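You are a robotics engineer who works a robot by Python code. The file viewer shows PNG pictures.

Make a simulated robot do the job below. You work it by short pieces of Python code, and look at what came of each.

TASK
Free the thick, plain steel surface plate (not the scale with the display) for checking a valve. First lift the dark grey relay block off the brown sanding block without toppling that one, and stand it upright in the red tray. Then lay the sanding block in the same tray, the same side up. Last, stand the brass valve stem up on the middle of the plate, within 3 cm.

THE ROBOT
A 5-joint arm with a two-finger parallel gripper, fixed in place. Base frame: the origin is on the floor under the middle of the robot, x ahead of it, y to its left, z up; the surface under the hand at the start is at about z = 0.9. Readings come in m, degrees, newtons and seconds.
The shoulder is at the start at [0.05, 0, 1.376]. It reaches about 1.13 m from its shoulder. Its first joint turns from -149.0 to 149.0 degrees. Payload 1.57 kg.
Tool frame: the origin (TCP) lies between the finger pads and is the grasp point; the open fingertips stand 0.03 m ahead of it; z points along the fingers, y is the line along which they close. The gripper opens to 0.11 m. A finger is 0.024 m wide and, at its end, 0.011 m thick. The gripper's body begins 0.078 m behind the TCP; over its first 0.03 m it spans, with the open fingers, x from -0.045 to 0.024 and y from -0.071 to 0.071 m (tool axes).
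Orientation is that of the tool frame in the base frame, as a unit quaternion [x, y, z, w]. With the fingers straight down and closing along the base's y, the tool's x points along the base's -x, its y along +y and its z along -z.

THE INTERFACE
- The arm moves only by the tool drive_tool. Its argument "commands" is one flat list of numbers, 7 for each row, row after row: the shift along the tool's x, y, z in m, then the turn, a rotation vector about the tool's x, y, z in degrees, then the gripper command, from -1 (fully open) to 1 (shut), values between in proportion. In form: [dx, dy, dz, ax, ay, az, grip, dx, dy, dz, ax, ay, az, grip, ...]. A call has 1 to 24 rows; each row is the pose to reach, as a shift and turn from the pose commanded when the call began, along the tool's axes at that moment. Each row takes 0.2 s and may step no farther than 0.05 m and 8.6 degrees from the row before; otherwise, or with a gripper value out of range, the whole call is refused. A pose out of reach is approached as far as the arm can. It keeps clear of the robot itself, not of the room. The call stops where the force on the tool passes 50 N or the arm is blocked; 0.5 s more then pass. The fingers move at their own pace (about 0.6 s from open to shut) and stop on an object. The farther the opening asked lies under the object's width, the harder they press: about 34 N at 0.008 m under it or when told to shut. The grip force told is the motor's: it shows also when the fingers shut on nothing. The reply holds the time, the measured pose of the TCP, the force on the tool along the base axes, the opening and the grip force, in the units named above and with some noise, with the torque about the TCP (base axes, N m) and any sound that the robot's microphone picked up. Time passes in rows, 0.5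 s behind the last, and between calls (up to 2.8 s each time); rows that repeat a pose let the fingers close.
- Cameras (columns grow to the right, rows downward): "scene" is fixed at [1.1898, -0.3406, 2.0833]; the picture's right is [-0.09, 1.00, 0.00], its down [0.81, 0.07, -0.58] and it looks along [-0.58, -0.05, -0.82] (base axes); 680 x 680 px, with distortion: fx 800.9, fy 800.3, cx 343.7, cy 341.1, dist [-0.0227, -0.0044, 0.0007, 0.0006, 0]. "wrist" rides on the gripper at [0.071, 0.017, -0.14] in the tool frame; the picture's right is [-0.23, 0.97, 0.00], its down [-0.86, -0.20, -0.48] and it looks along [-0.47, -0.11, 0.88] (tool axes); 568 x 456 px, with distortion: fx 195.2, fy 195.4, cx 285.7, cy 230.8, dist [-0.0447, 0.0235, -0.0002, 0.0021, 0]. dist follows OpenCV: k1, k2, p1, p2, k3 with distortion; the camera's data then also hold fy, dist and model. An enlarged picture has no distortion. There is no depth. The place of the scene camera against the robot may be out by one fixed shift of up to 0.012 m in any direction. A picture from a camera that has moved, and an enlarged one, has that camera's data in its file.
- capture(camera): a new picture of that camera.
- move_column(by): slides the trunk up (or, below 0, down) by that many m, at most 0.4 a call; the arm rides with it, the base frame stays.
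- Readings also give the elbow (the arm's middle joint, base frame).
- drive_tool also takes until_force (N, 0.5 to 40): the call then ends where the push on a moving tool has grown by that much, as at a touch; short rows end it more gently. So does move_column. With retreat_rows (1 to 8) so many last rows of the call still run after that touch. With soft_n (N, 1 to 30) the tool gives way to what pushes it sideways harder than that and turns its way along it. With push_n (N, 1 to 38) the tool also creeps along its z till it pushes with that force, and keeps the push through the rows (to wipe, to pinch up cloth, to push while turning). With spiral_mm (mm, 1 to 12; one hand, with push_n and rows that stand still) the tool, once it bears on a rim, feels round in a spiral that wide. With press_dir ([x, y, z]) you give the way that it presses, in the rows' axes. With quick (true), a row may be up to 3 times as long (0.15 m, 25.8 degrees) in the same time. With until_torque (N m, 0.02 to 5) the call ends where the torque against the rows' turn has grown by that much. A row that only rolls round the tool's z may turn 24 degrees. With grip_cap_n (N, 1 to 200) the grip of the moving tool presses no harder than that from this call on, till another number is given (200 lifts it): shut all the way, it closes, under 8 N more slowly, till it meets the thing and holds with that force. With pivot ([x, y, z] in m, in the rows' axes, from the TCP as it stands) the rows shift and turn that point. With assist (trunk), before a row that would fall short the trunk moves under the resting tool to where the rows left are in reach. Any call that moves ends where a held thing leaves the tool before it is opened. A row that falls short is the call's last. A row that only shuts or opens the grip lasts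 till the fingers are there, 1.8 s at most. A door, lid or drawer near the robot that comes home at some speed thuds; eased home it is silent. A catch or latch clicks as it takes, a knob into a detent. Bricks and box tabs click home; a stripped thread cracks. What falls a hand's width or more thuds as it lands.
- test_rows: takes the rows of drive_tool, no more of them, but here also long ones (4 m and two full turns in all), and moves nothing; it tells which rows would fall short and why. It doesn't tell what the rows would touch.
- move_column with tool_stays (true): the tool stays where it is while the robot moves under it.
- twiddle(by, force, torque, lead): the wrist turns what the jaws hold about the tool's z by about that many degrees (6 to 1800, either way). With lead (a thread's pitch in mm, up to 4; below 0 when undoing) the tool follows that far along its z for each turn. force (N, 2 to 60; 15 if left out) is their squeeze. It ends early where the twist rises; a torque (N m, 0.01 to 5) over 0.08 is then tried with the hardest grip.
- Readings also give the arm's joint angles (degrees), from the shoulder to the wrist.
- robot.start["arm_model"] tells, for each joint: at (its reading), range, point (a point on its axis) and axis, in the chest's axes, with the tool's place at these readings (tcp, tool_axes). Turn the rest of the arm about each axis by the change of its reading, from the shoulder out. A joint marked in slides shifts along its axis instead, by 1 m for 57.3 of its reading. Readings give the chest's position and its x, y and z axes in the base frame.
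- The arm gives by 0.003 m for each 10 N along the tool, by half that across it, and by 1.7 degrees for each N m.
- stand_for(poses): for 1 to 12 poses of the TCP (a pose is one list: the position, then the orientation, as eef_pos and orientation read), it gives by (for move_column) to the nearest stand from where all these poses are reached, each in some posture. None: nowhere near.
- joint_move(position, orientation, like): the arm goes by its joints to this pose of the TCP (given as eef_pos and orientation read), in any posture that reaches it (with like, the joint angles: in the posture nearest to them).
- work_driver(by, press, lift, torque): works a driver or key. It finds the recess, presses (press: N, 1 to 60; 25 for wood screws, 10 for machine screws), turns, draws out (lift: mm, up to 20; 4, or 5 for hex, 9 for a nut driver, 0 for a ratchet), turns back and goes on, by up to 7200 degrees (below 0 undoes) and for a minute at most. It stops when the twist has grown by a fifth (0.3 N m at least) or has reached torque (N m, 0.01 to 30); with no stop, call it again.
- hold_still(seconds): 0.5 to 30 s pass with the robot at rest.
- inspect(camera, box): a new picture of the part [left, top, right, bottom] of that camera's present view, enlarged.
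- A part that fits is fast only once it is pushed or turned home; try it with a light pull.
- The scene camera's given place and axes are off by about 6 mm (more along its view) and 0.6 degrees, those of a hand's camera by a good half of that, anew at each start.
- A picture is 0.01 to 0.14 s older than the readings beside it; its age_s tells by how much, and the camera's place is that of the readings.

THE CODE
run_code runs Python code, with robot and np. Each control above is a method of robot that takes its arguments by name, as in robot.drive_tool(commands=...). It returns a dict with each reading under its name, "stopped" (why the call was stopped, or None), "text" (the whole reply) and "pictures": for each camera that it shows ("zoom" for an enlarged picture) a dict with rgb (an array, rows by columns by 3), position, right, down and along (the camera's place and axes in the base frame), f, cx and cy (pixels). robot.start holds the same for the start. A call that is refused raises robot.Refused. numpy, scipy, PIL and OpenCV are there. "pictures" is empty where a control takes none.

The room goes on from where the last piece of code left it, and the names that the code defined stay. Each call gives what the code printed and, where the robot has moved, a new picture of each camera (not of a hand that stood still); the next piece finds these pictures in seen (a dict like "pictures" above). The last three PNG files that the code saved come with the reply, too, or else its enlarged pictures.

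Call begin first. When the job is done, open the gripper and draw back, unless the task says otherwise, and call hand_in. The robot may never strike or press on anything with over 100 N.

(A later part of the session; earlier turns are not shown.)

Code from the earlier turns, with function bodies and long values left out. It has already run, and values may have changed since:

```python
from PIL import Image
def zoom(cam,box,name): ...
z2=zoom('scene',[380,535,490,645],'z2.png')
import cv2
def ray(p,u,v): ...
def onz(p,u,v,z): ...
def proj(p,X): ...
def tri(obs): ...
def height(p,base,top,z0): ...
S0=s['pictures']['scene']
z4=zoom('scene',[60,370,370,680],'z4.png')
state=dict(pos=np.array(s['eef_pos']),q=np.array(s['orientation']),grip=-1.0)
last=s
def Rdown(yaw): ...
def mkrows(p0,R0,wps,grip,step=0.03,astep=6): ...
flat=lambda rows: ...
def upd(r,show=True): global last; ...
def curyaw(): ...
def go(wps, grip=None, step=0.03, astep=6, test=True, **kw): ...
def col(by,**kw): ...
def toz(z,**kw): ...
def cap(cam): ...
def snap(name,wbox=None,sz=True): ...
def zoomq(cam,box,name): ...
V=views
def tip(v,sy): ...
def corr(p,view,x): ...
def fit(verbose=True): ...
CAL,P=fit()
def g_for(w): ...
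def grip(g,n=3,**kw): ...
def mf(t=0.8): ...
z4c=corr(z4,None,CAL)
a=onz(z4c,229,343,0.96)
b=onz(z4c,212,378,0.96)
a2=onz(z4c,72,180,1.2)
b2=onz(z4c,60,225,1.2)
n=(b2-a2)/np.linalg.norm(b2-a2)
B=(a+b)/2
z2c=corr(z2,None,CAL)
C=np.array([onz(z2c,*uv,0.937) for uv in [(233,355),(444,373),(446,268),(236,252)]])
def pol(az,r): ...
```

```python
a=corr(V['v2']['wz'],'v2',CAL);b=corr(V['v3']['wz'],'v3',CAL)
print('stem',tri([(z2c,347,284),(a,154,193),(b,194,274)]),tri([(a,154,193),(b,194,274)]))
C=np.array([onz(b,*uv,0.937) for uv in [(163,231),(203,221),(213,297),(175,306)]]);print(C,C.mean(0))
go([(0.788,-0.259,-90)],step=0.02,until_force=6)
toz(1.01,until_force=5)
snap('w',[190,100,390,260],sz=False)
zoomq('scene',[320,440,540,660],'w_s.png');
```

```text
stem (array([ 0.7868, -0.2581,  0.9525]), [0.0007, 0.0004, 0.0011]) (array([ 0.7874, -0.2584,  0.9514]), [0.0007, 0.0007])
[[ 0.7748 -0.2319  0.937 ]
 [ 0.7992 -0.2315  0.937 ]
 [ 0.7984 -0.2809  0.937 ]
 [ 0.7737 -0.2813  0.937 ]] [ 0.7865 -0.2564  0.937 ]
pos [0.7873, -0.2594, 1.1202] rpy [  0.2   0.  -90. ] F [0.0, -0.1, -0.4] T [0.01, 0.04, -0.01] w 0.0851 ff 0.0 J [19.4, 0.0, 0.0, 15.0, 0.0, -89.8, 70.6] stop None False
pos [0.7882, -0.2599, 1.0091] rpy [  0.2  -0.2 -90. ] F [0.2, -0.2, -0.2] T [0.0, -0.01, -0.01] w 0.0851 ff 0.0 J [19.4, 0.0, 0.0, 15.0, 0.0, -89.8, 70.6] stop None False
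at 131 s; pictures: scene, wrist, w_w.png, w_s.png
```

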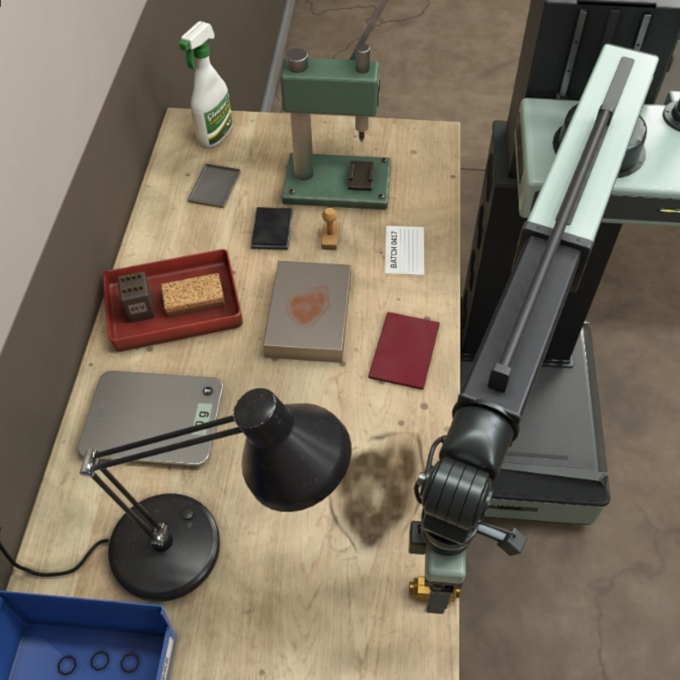

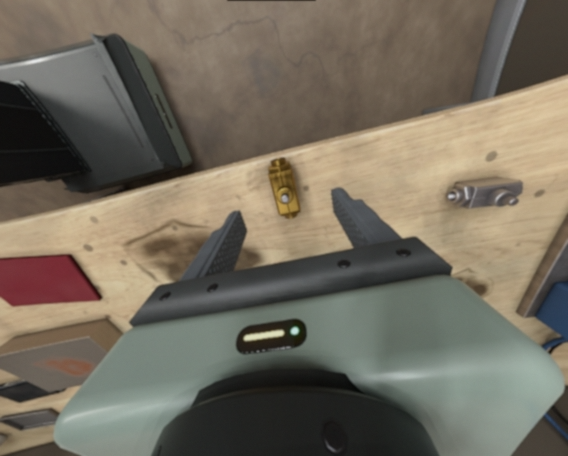

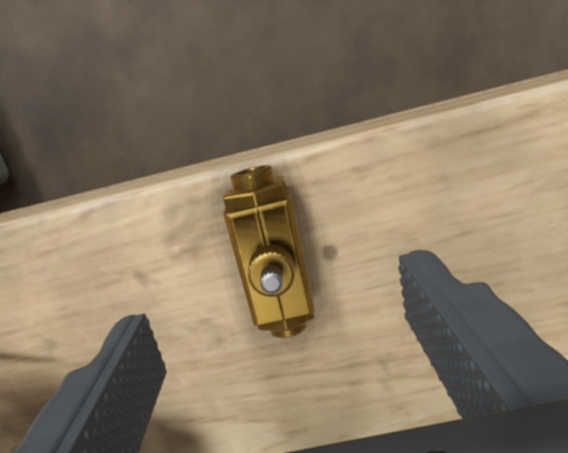

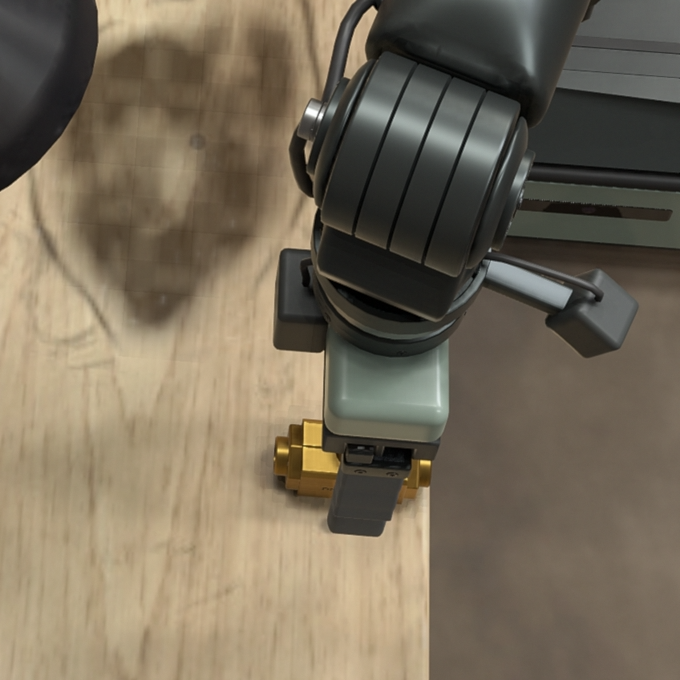

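```python
c=corr(V['w']['wz'],'w',CAL)
print('stem',tri([(z2c,347,284),(a,154,193),(b,194,274),(c,270,282)]))
C=np.array([onz(c,*uv,0.935) for uv in [(229,215),(286,203),(309,314),(258,325)]]);print(C,C.mean(0))
go([(0.7868,-0.2585,-90.3)],grip=g_for(0.055))
grip(g_for(0.055),n=5)
toz(0.95,until_force=3)
toz(0.939,until_force=3)
snap('x',[190,100,390,260],sz=False)
zoomq('scene',[360,510,510,660],'x_s.png');
```

```text
stem (array([ 0.7866, -0.2582,  0.9526]), [0.0005, 0.0003, 0.0012, 0.0005])
[[ 0.7753 -0.2331  0.935 ]
 [ 0.7986 -0.2338  0.935 ]
 [ 0.798  -0.2825  0.935 ]
 [ 0.775  -0.2824  0.935 ]] [ 0.7867 -0.2579  0.935 ]
pos [0.785, -0.2585, 1.0098] rpy [  0.2  -0.2 -90.5] F [0.0, 0.7, 0.0] T [-0.01, 0.02, 0.02] w 0.0613 ff 0.1 J [19.3, 0.0, 0.0, 14.9, 0.0, -89.8, 71.0] stop None False
pos [0.785, -0.2584, 1.0098] rpy [  0.3   0.  -90.3] F [-0.3, -0.1, -0.8] T [-0.02, -0.01, 0.0] w 0.0552 ff 0.1 J [19.3, 0.0, 0.0, 14.9, 0.0, -89.8, 71.0] stop None False
pos [0.7869, -0.2592, 0.95] rpy [  0.3   0.  -90.3] F [-0.6, 0.3, 0.4] T [0.0, -0.01, -0.01] w 0.0552 ff 0.0 J [19.3, 0.0, 0.0, 14.9, 0.0, -89.8, 71.0] stop None False
pos [0.7869, -0.259, 0.9382] rpy [  0.3   0.  -90.3] F [-0.4, -0.1, -0.2] T [-0.01, -0.04, 0.0] w 0.0552 ff 0.1 J [19.3, 0.0, 0.0, 14.9, 0.0, -89.8, 71.0] stop None False
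at 139 s; pictures: scene, wrist, x_w.png, x_s.png
```

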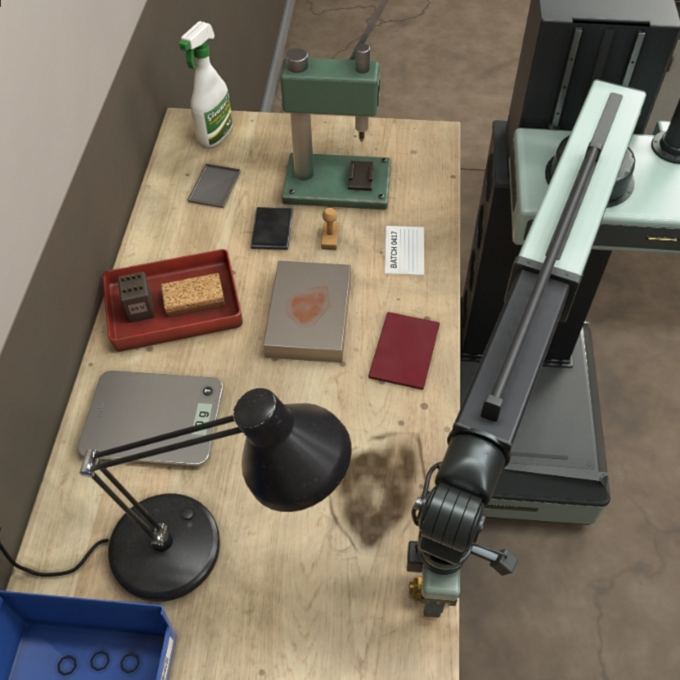

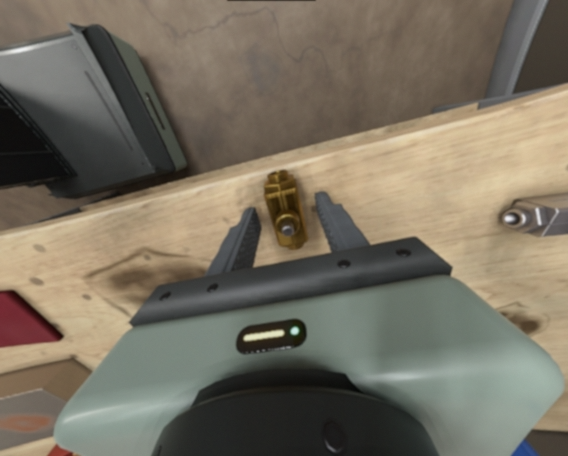

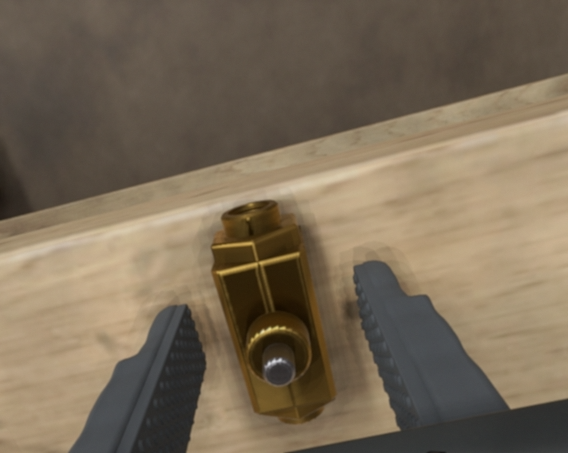

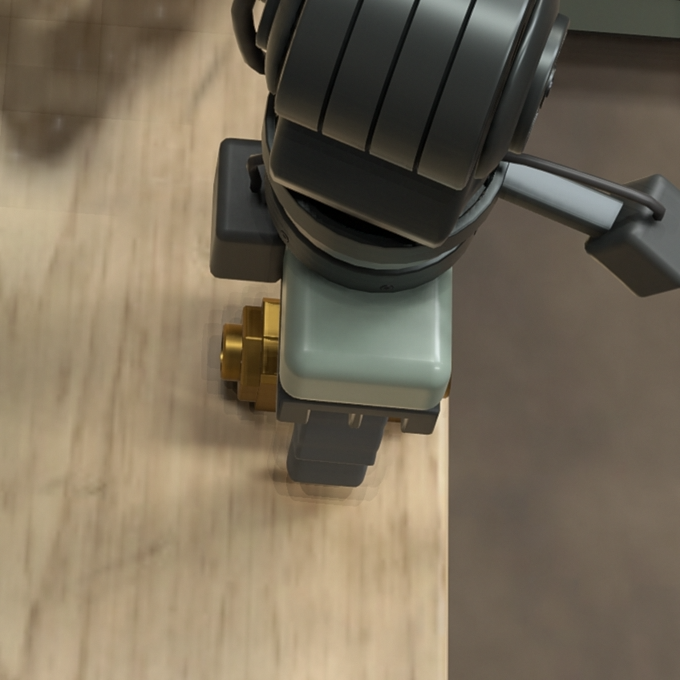

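```python
grip(g_for(0.036),n=6)
grip(1.0,n=10,grip_cap_n=25)
mf();mf();mf()
zg3=state['pos'][2];pg3=state['pos'].copy()
if last['finger_force']>18 and 0.018<last['width']<0.034:
    col(0.004,until_force=10);mf()
    col(0.012,until_force=10);mf()
snap('y',[190,100,390,260],sz=False);
```

```text
pos [0.7873, -0.259, 0.9382] rpy [  0.2   0.  -90.3] F [-0.2, 0.0, 0.2] T [-0.01, 0.02, -0.03] w 0.0365 ff 0.1 J [19.3, 0.0, 0.0, 14.9, 0.0, -89.9, 71.0] stop None False
pos [0.7874, -0.2587, 0.9392] rpy [  0.2   0.  -90.3] F [-0.1, 0.5, -0.5] T [-0.03, -0.01, 0.03] w 0.028 ff 20.1 J [19.3, 0.0, 0.0, 14.9, 0.0, -89.9, 71.0] stop None False
   z 0.9392 mean [-0.2, -0.32, 0.1] 0.028 20.5
   z 0.9392 mean [-0.36, -0.2, 0.31] 0.028 20.0
   z 0.9392 mean [-0.24, 0.16, 0.14] 0.028 19.7
pos [0.7864, -0.2581, 0.9415] rpy [  0.2   0.  -90.3] F [0.3, 0.2, -3.8] T [-0.01, -0.01, -0.02] w 0.028 ff 20.3 J [19.3, 0.0, 0.0, 14.9, 0.0, -89.9, 71.0] stop None False
   z 0.9413 mean [0.03, -0.11, -4.5] 0.028 20.1
pos [0.7872, -0.2579, 0.9554] rpy [  0.2   0.  -90.3] F [-0.1, 0.0, -4.1] T [-0.01, -0.02, -0.02] w 0.028 ff 20.8 J [19.3, 0.0, 0.0, 14.9, 0.0, -89.9, 71.0] stop None False
   z 0.9554 mean [-0.23, 0.36, -4.29] 0.028 20.3
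at 150 s; pictures: scene, wrist, y_w.png
```

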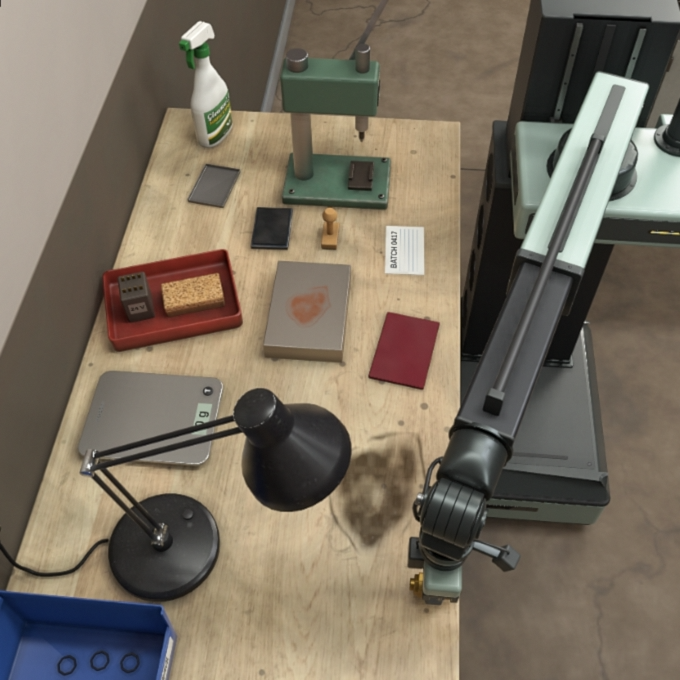

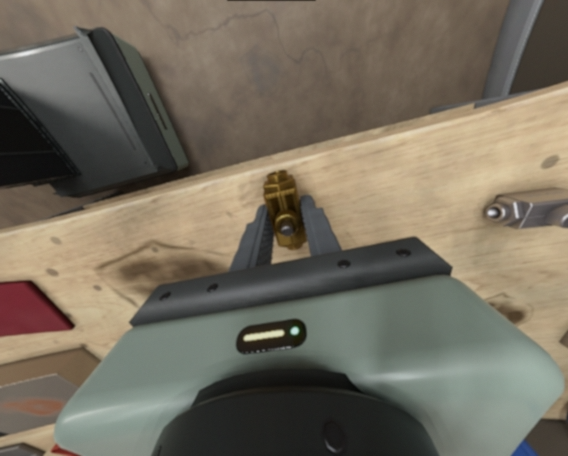

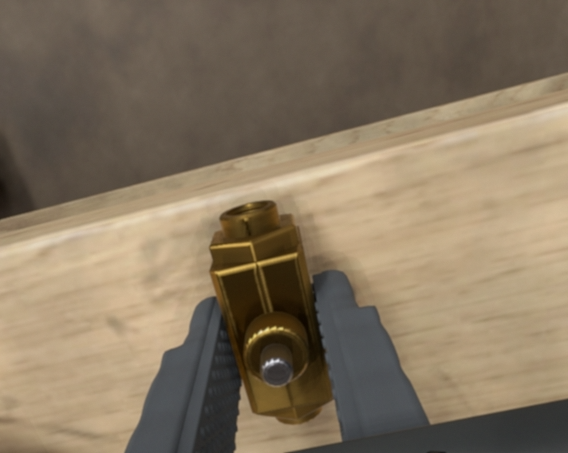

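```python
toz(1.02,until_force=8)
r=go([(0.74,-0.25,-90.3),(0.535,-0.25,-90.3)],step=0.015)
if r and not r['stopped'] and last['finger_force']>15:
    r=go([(*pol(-35,0.545),-90.3),(*pol(-45,0.545),-90.3),(*pol(-55,0.547),-90.3),(0.286,-0.499,-90.3)],step=0.017)
mf()
snap('z',[140,70,420,294]);
```

```text
pos [0.7863, -0.258, 1.0189] rpy [  0.2   0.  -90.3] F [0.0, -0.6, -3.9] T [-0.02, 0.0, 0.01] w 0.028 ff 20.4 J [19.3, 0.0, 0.0, 14.9, 0.0, -89.9, 71.0] stop None False
pos [0.5358, -0.2519, 1.0191] rpy [  0.2   0.  -90.3] F [-0.9, -0.9, -4.8] T [-0.04, -0.01, -0.01] w 0.028 ff 20.3 J [27.4, 0.0, 0.0, 1.4, 0.0, -89.8, 63.0] stop None False
pos [0.2854, -0.4986, 1.0191] rpy [  0.2   0.  -90.3] F [-0.8, -0.1, -4.8] T [0.06, -0.01, -0.02] w 0.028 ff 20.7 J [64.7, 0.0, 0.0, 1.7, 0.0, -89.9, 25.6] stop None False
   z 1.0191 mean [-0.26, 0.02, -4.16] 0.028 20.6
at 165 s; pictures: scene, wrist, z_s.png, z_w.png
```

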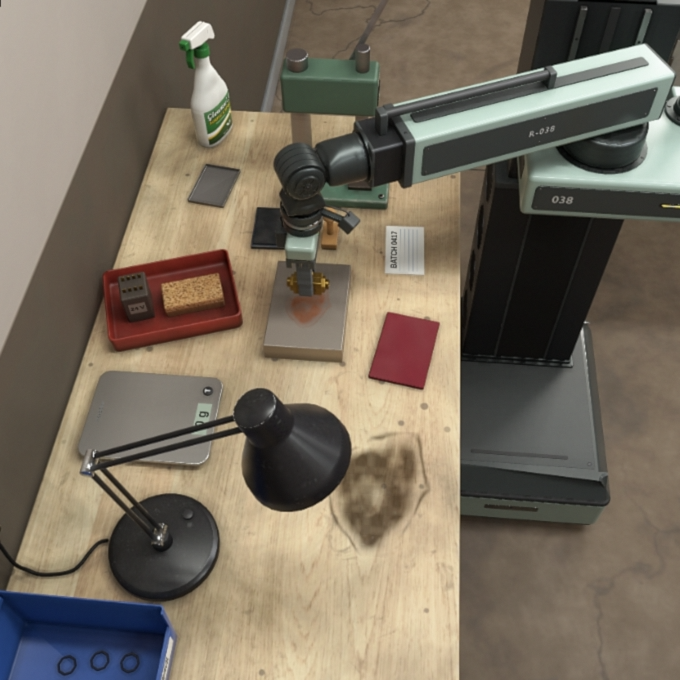

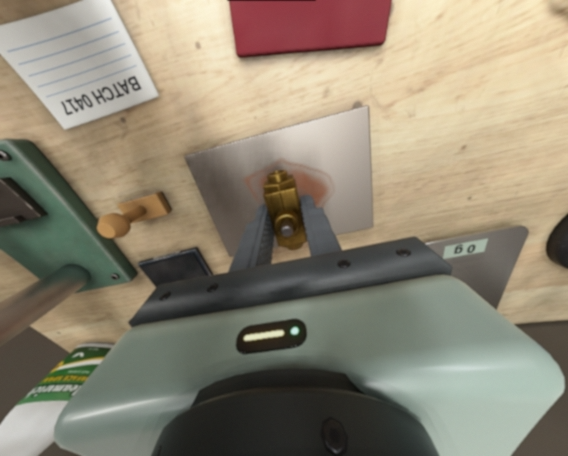

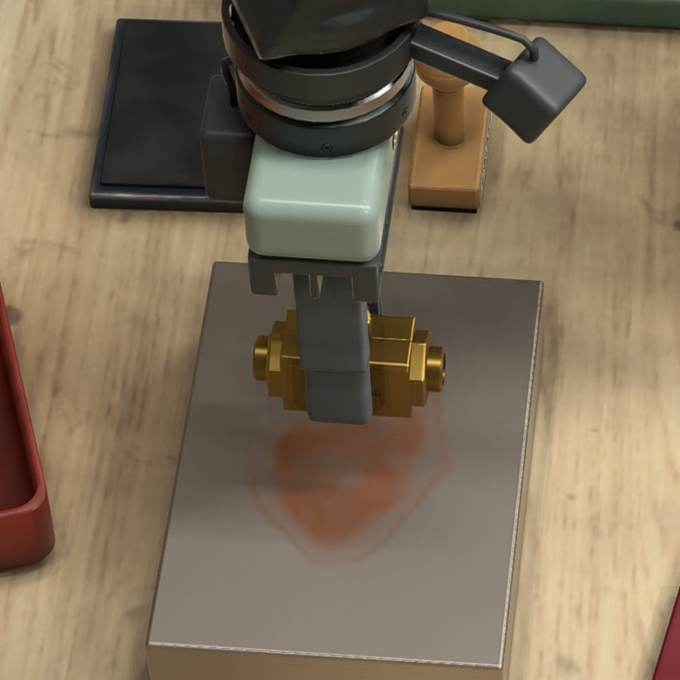

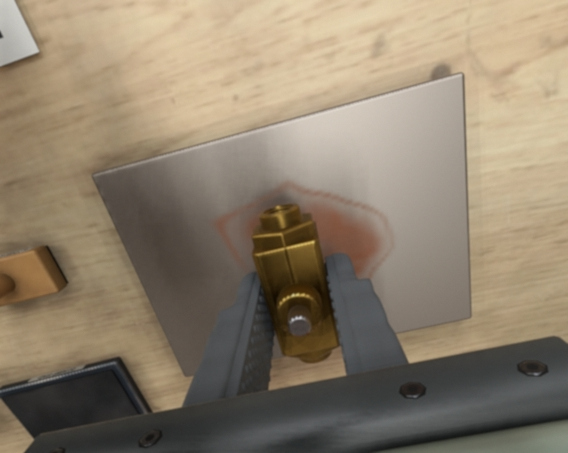

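```python
c=corr(V['z']['wz'],'z',CAL)
C=np.array([onz(c,*uv,0.94) for uv in [(463,73),(92,176),(185,377),(471,317)]]);print(C,C.mean(0))
toz(0.986,until_force=3)
for i in range(12):
    r=col(-0.0015,until_force=5)
    if mf()>-1.0: break
snap('aa',[140,70,420,294]);
```

```text
[[ 0.3855 -0.43    0.94  ]
 [ 0.1856 -0.4303  0.94  ]
 [ 0.1852 -0.5692  0.94  ]
 [ 0.3853 -0.5686  0.94  ]] [ 0.2854 -0.4995  0.94  ]
pos [0.2857, -0.4974, 0.9869] rpy [  0.2   0.  -90.3] F [0.8, -0.3, -4.7] T [-0.03, 0.02, -0.04] w 0.028 ff 20.1 J [64.6, 0.0, 0.0, 1.7, 0.1, -89.9, 25.7] stop None False
pos [0.2861, -0.4977, 0.9863] rpy [  0.2   0.  -90.3] F [0.3, -0.4, -4.3] T [-0.02, 0.01, 0.02] w 0.028 ff 20.1 J [64.6, 0.0, 0.0, 1.8, 0.1, -89.9, 25.7] stop None False
   z 0.9865 mean [-0.15, 0.0, -4.41] 0.028 20.4
pos [0.2855, -0.4982, 0.9847] rpy [  0.2   0.  -90.3] F [0.1, 0.0, -3.6] T [-0.02, 0.02, -0.01] w 0.028 ff 20.3 J [64.6, 0.0, 0.0, 1.8, 0.1, -89.9, 25.7] stop None False
   z 0.9848 mean [0.07, -0.01, -4.32] 0.028 20.2
pos [0.287, -0.498, 0.9821] rpy [  0.2   0.  -90.3] F [0.0, -1.3, -4.7] T [-0.01, -0.02, 0.01] w 0.028 ff 20.6 J [64.6, 0.0, 0.0, 1.8, 0.1, -89.9, 25.7] stop None False
   z 0.9822 mean [0.1, -0.39, -4.4] 0.028 20.1
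pos [0.2862, -0.4984, 0.9804] rpy [  0.2   0.  -90.3] F [0.8, -0.5, -4.3] T [0.01, -0.02, 0.03] w 0.028 ff 20.3 J [64.6, 0.0, 0.0, 1.8, 0.1, -89.9, 25.7] stop None False
   z 0.9805 mean [-0.2, -0.31, -4.19] 0.028 20.6
pos [0.2869, -0.4971, 0.9801] rpy [  0.2   0.  -90.3] F [-0.1, 0.3, -4.8] T [-0.02, -0.02, -0.05] w 0.028 ff 20.6 J [64.6, 0.0, 0.0, 1.7, 0.1, -89.9, 25.7] stop None False
   z 0.9802 mean [-0.03, 0.06, -4.47] 0.028 20.6
pos [0.2863, -0.4981, 0.9787] rpy [  0.2   0.  -90.3] F [0.2, -0.4, -4.0] T [-0.02, 0.0, 0.0] w 0.028 ff 20.2 J [64.7, 0.0, 0.0, 1.7, 0.1, -89.9, 25.6] stop the force on the tool changed by as much as was asked; the commanded pose is now the measured one False
   z 0.9808 mean [0.08, -0.14, -4.41] 0.028 20.5
pos [0.2848, -0.4977, 0.9788] rpy [  0.2   0.  -90.3] F [0.2, 0.1, -2.7] T [-0.08, -0.03, -0.02] w 0.028 ff 20.4 J [64.7, 0.0, 0.0, 1.7, 0.1, -89.9, 25.6] stop None False
   z 0.9788 mean [-0.18, 0.14, -3.44] 0.028 20.6
pos [0.2859, -0.4969, 0.98] rpy [  0.2   0.  -90.3] F [-0.7, 1.1, -4.1] T [-0.04, -0.03, 0.02] w 0.028 ff 20.4 J [64.7, 0.0, 0.0, 1.7, 0.1, -89.9, 25.6] stop the force on the tool changed by as much as was asked; the commanded pose is now the measured one False
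   z 0.98 mean [-0.18, -0.42, -4.26] 0.028 20.2
pos [0.2861, -0.4974, 0.98] rpy [  0.2   0.  -90.3] F [-0.4, -0.7, -4.5] T [0.02, -0.02, 0.01] w 0.028 ff 20.8 J [64.7, 0.0, 0.0, 1.8, 0.1, -89.9, 25.6] stop the force on the tool changed by as much as was asked; the commanded pose is now the measured one False
   z 0.9807 mean [0.08, 0.02, -4.38] 0.028 20.5
pos [0.2864, -0.4986, 0.9807] rpy [  0.2   0.  -90.3] F [0.6, 0.3, -4.0] T [-0.03, 0.0, -0.01] w 0.028 ff 20.4 J [64.7, 0.0, 0.0, 1.8, 0.1, -89.9, 25.6] stop the force on the tool changed by as much as was asked; the commanded pose is now the measured one False
   z 0.9807 mean [-0.13, 0.16, -4.21] 0.028 20.2
pos [0.2863, -0.499, 0.9805] rpy [  0.2   0.  -90.3] F [-0.2, -0.5, -3.8] T [-0.02, 0.01, 0.02] w 0.028 ff 20.1 J [64.7, 0.0, 0.0, 1.8, 0.1, -89.9, 25.6] stop the force on the tool changed by as much as was asked; the commanded pose is now the measured one False
   z 0.9804 mean [0.18, -0.01, -4.27] 0.028 20.6
pos [0.2864, -0.4993, 0.9805] rpy [  0.2   0.  -90.3] F [-0.1, 0.4, -4.2] T [0.0, 0.01, -0.05] w 0.028 ff 20.7 J [64.8, 0.0, 0.0, 1.8, 0.1, -89.9, 25.6] stop the force on the tool changed by as much as was asked; the commanded pose is now the measured one False
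   z 0.9804 mean [0.08, -0.1, -4.22] 0.028 20.9
at 187 s; pictures: scene, wrist, aa_s.png, aa_w.png
```

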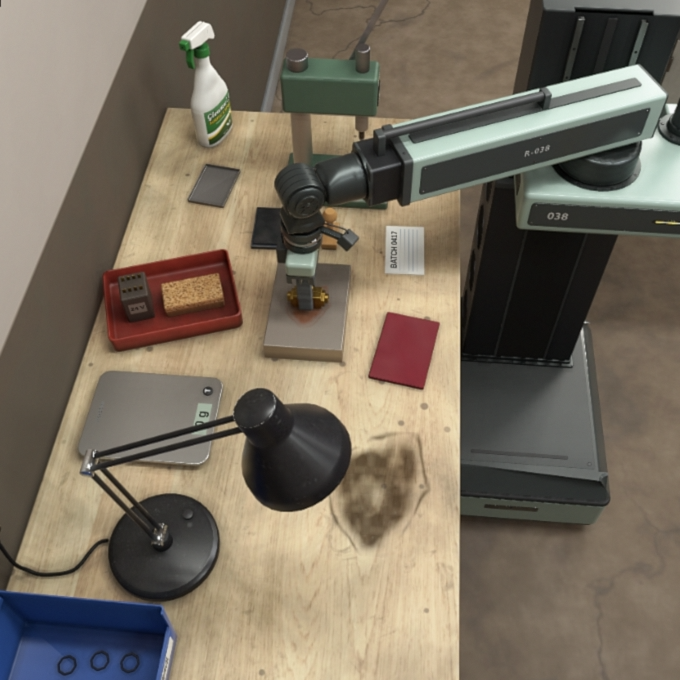

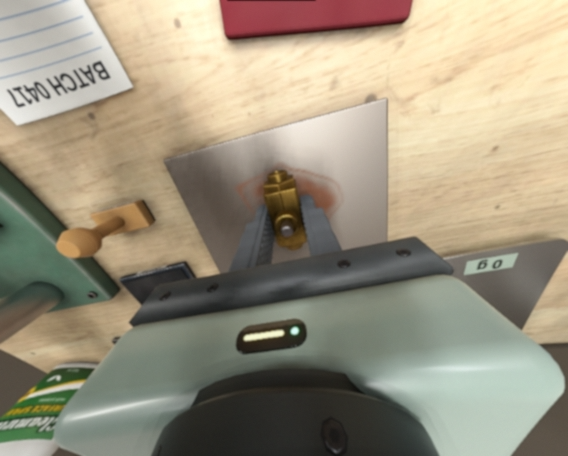

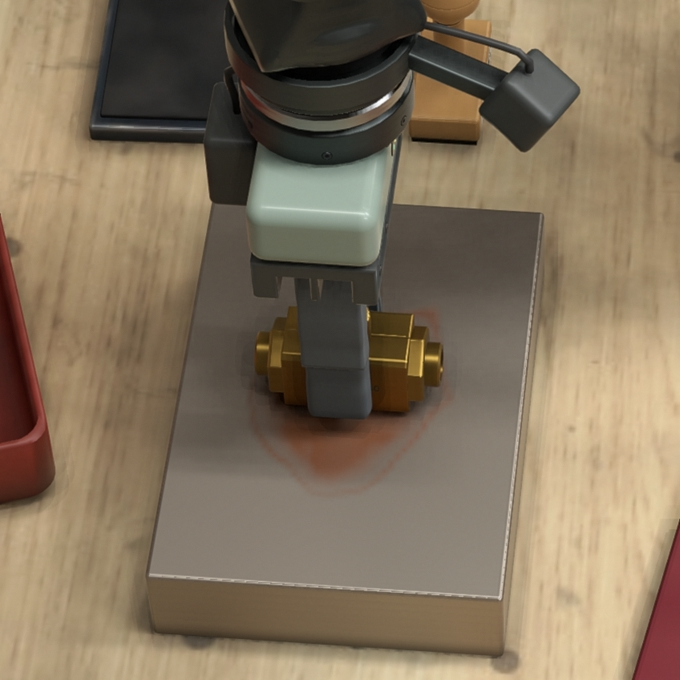

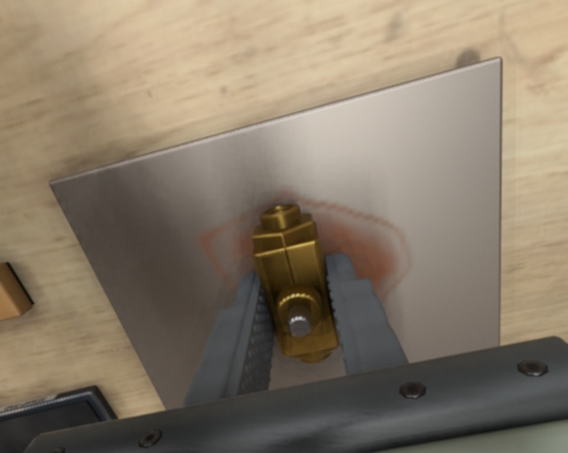

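```python
ok=False
for i in range(4):
    r=col(-0.001)
    if mf()>-2.5: ok=True;break
if ok:
    grip(g_for(0.06),n=8)
    mf()
snap('ab',[140,70,420,294]);
```

```text
pos [0.2854, -0.5, 0.9784] rpy [  0.2   0.  -90.3] F [-0.8, 0.0, -4.4] T [0.02, -0.01, 0.02] w 0.028 ff 20.8 J [64.7, 0.0, 0.0, 1.8, 0.1, -89.9, 25.6] stop None False
   z 0.9786 mean [0.07, 0.0, -4.32] 0.028 20.2
pos [0.2854, -0.5, 0.9781] rpy [  0.2   0.  -90.3] F [0.5, -1.1, 12.6] T [0.02, -0.03, -0.05] w 0.028 ff 20.5 J [64.7, 0.0, 0.0, 1.9, 0.0, -89.9, 25.6] stop None False
   z 0.9781 mean [1.29, -2.01, 17.85] 0.028 20.7
pos [0.2854, -0.5002, 0.9768] rpy [  0.2   0.  -90.3] F [0.0, 1.0, 0.6] T [-0.02, 0.01, -0.06] w 0.0598 ff 0.1 J [64.8, 0.0, 0.0, 1.9, 0.1, -89.9, 25.6] stop None False
   z 0.9768 mean [0.02, 0.01, 0.18] 0.0598 0.1
at 193 s; pictures: scene, wrist, ab_s.png, ab_w.png
```

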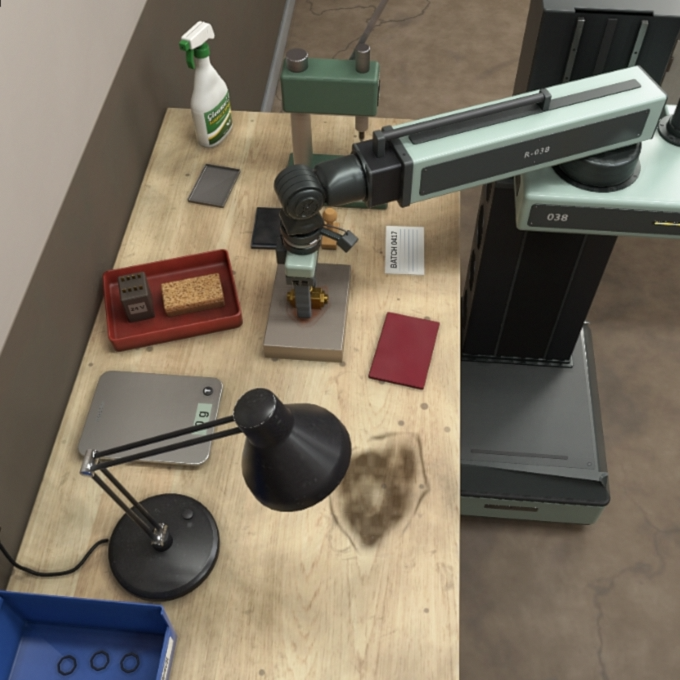

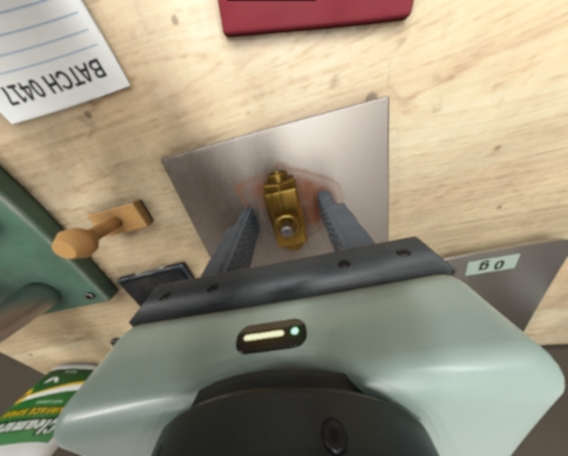

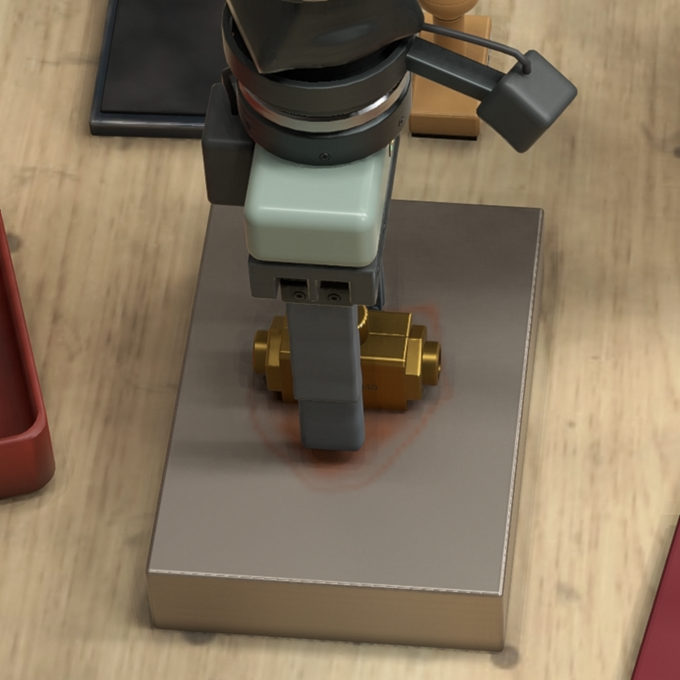

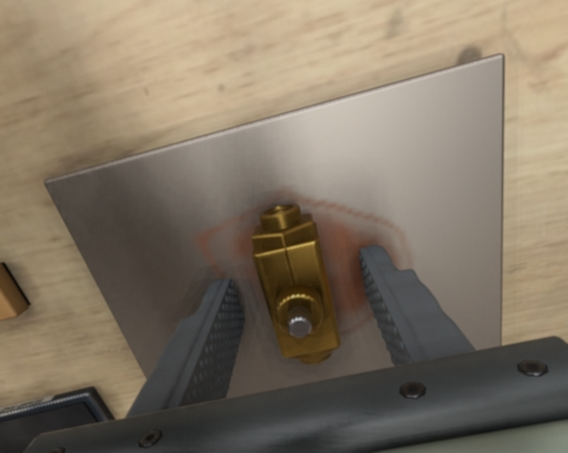

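```python
toz(1.03,until_force=5)
toz(1.19)
grip(-1.0,n=6)
v=snap('fin0',[200,90,380,234],sz=False)
go([(*pol(-55,0.547),-90),(*pol(-45,0.545),-90),(*pol(-38,0.54),-90)])
upd(robot.hold_still(seconds=2))
f1=zoomq('scene',[245,240,375,370],'f1.png')
f2=zoomq('scene',[90,220,260,390],'f2.png')
Sf=cap('scene')
A=cv2.GaussianBlur(S0['rgb'].astype(np.float32),(0,0),1.2);B=cv2.GaussianBlur(Sf['rgb'].astype(np.float32),(0,0),1.2)
B*=np.median(A[400:,:450]/np.maximum(B[400:,:450],1),axis=(0,1))
Image.fromarray(np.clip(np.abs(A-B)*4,0,255).astype(np.uint8)).save('diff.png')
```

```text
pos [0.2864, -0.5001, 1.0312] rpy [  0.2   0.  -90.3] F [-0.6, -0.3, -0.4] T [0.02, -0.02, -0.01] w 0.0598 ff 0.0 J [64.7, 0.0, 0.0, 1.9, 0.1, -89.9, 25.6] stop None False
pos [0.2864, -0.4996, 1.191] rpy [  0.2   0.  -90.3] F [0.2, 0.8, 0.0] T [-0.01, -0.01, 0.03] w 0.0598 ff 0.1 J [64.8, 0.0, 0.0, 1.9, 0.1, -89.9, 25.5] stop None False
pos [0.2864, -0.4997, 1.1905] rpy [  0.2   0.  -90.3] F [0.1, 0.6, -0.2] T [0.01, 0.0, 0.0] w 0.1101 ff 0.0 J [64.8, 0.0, 0.0, 1.9, 0.1, -89.9, 25.5] stop None False
pos [0.4745, -0.3333, 1.1907] rpy [  0.1  -0.2 -89.8] F [0.0, -1.0, 0.2] T [0.0, 0.01, 0.0] w 0.1101 ff 0.0 J [38.0, 0.0, 0.0, 1.1, -0.2, -89.9, 51.8] stop None False
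pos [0.4744, -0.3335, 1.1907] rpy [  0.1  -0.2 -89.8] F [-0.5, 0.1, 0.4] T [0.01, 0.0, -0.02] w 0.1101 ff 0.1 J [38.1, 0.0, 0.0, 1.1, -0.2, -89.9, 51.8] stop None False
at 206 s; pictures: scene, wrist, f1.png, f2.png, diff.png
```

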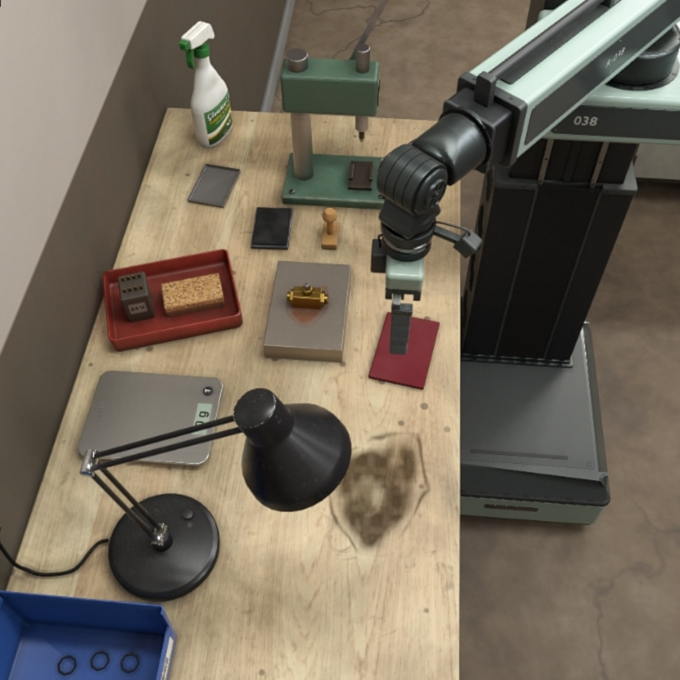

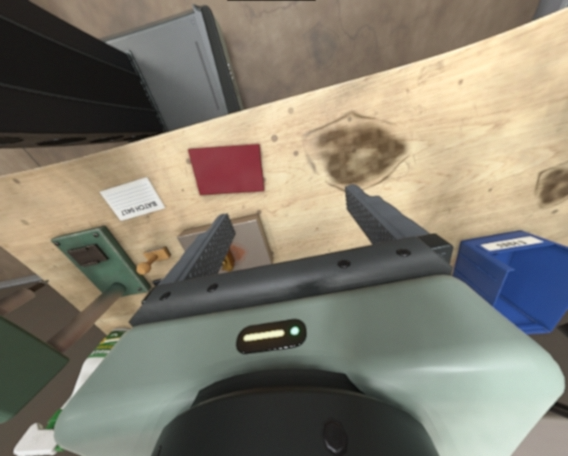

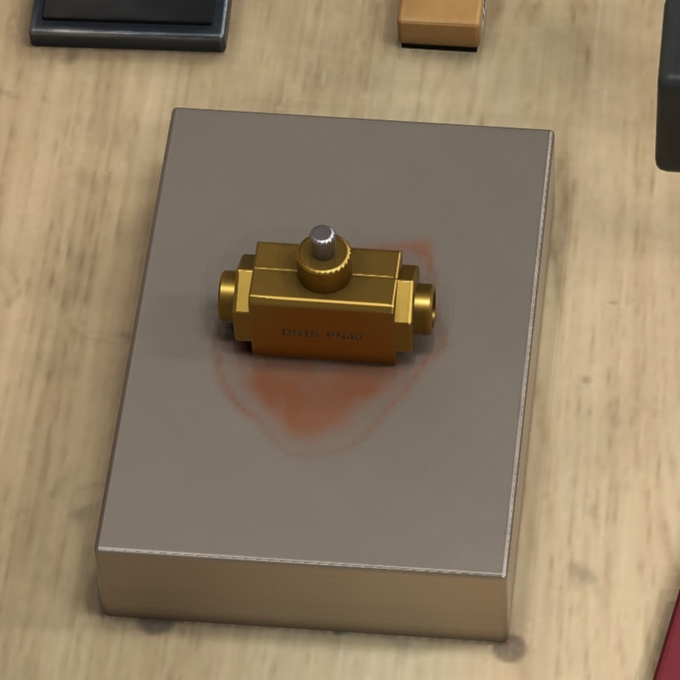

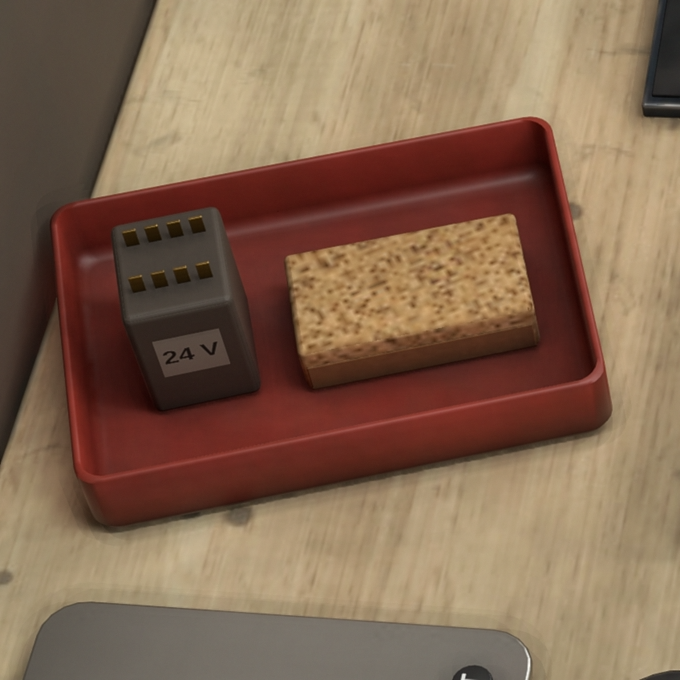

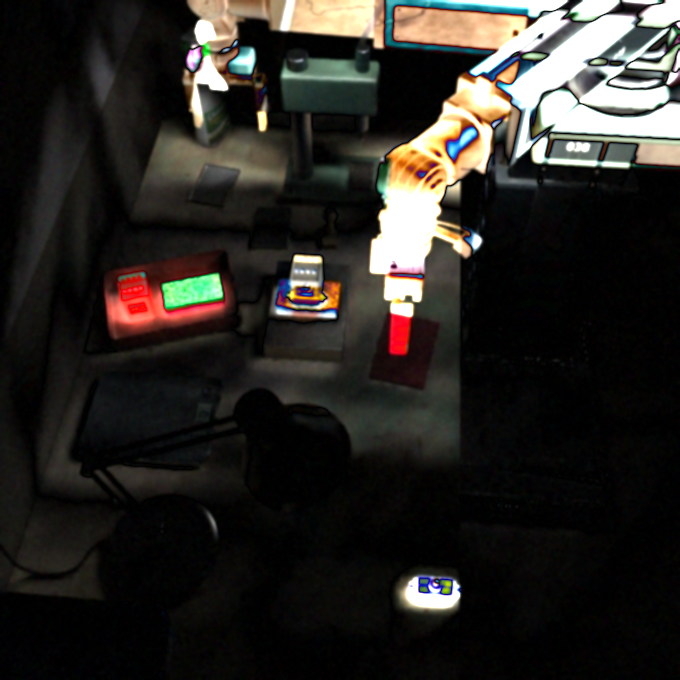

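```python
c=corr(f1,None,CAL)
pc=np.mean([onz(c,*uv,0.941) for uv in [(97,548),(505,575),(554,130),(174,108)]],0)
vb=np.mean([onz(c,*uv,0.941) for uv in [(251,354),(395,365)]],0)-[0.014,0,0]
print(pc,vb,np.linalg.norm(pc-vb), onz(c,322,235,0.992))
```

```text
[ 0.2863 -0.4991  0.941 ] [ 0.2848 -0.5013  0.941 ] 0.0026011112849379943 [ 0.285  -0.5005  0.992 ]
at 206 s; pictures: none, as the robot has not moved
```

Request:
hand_in()

```text
Handed in.
```

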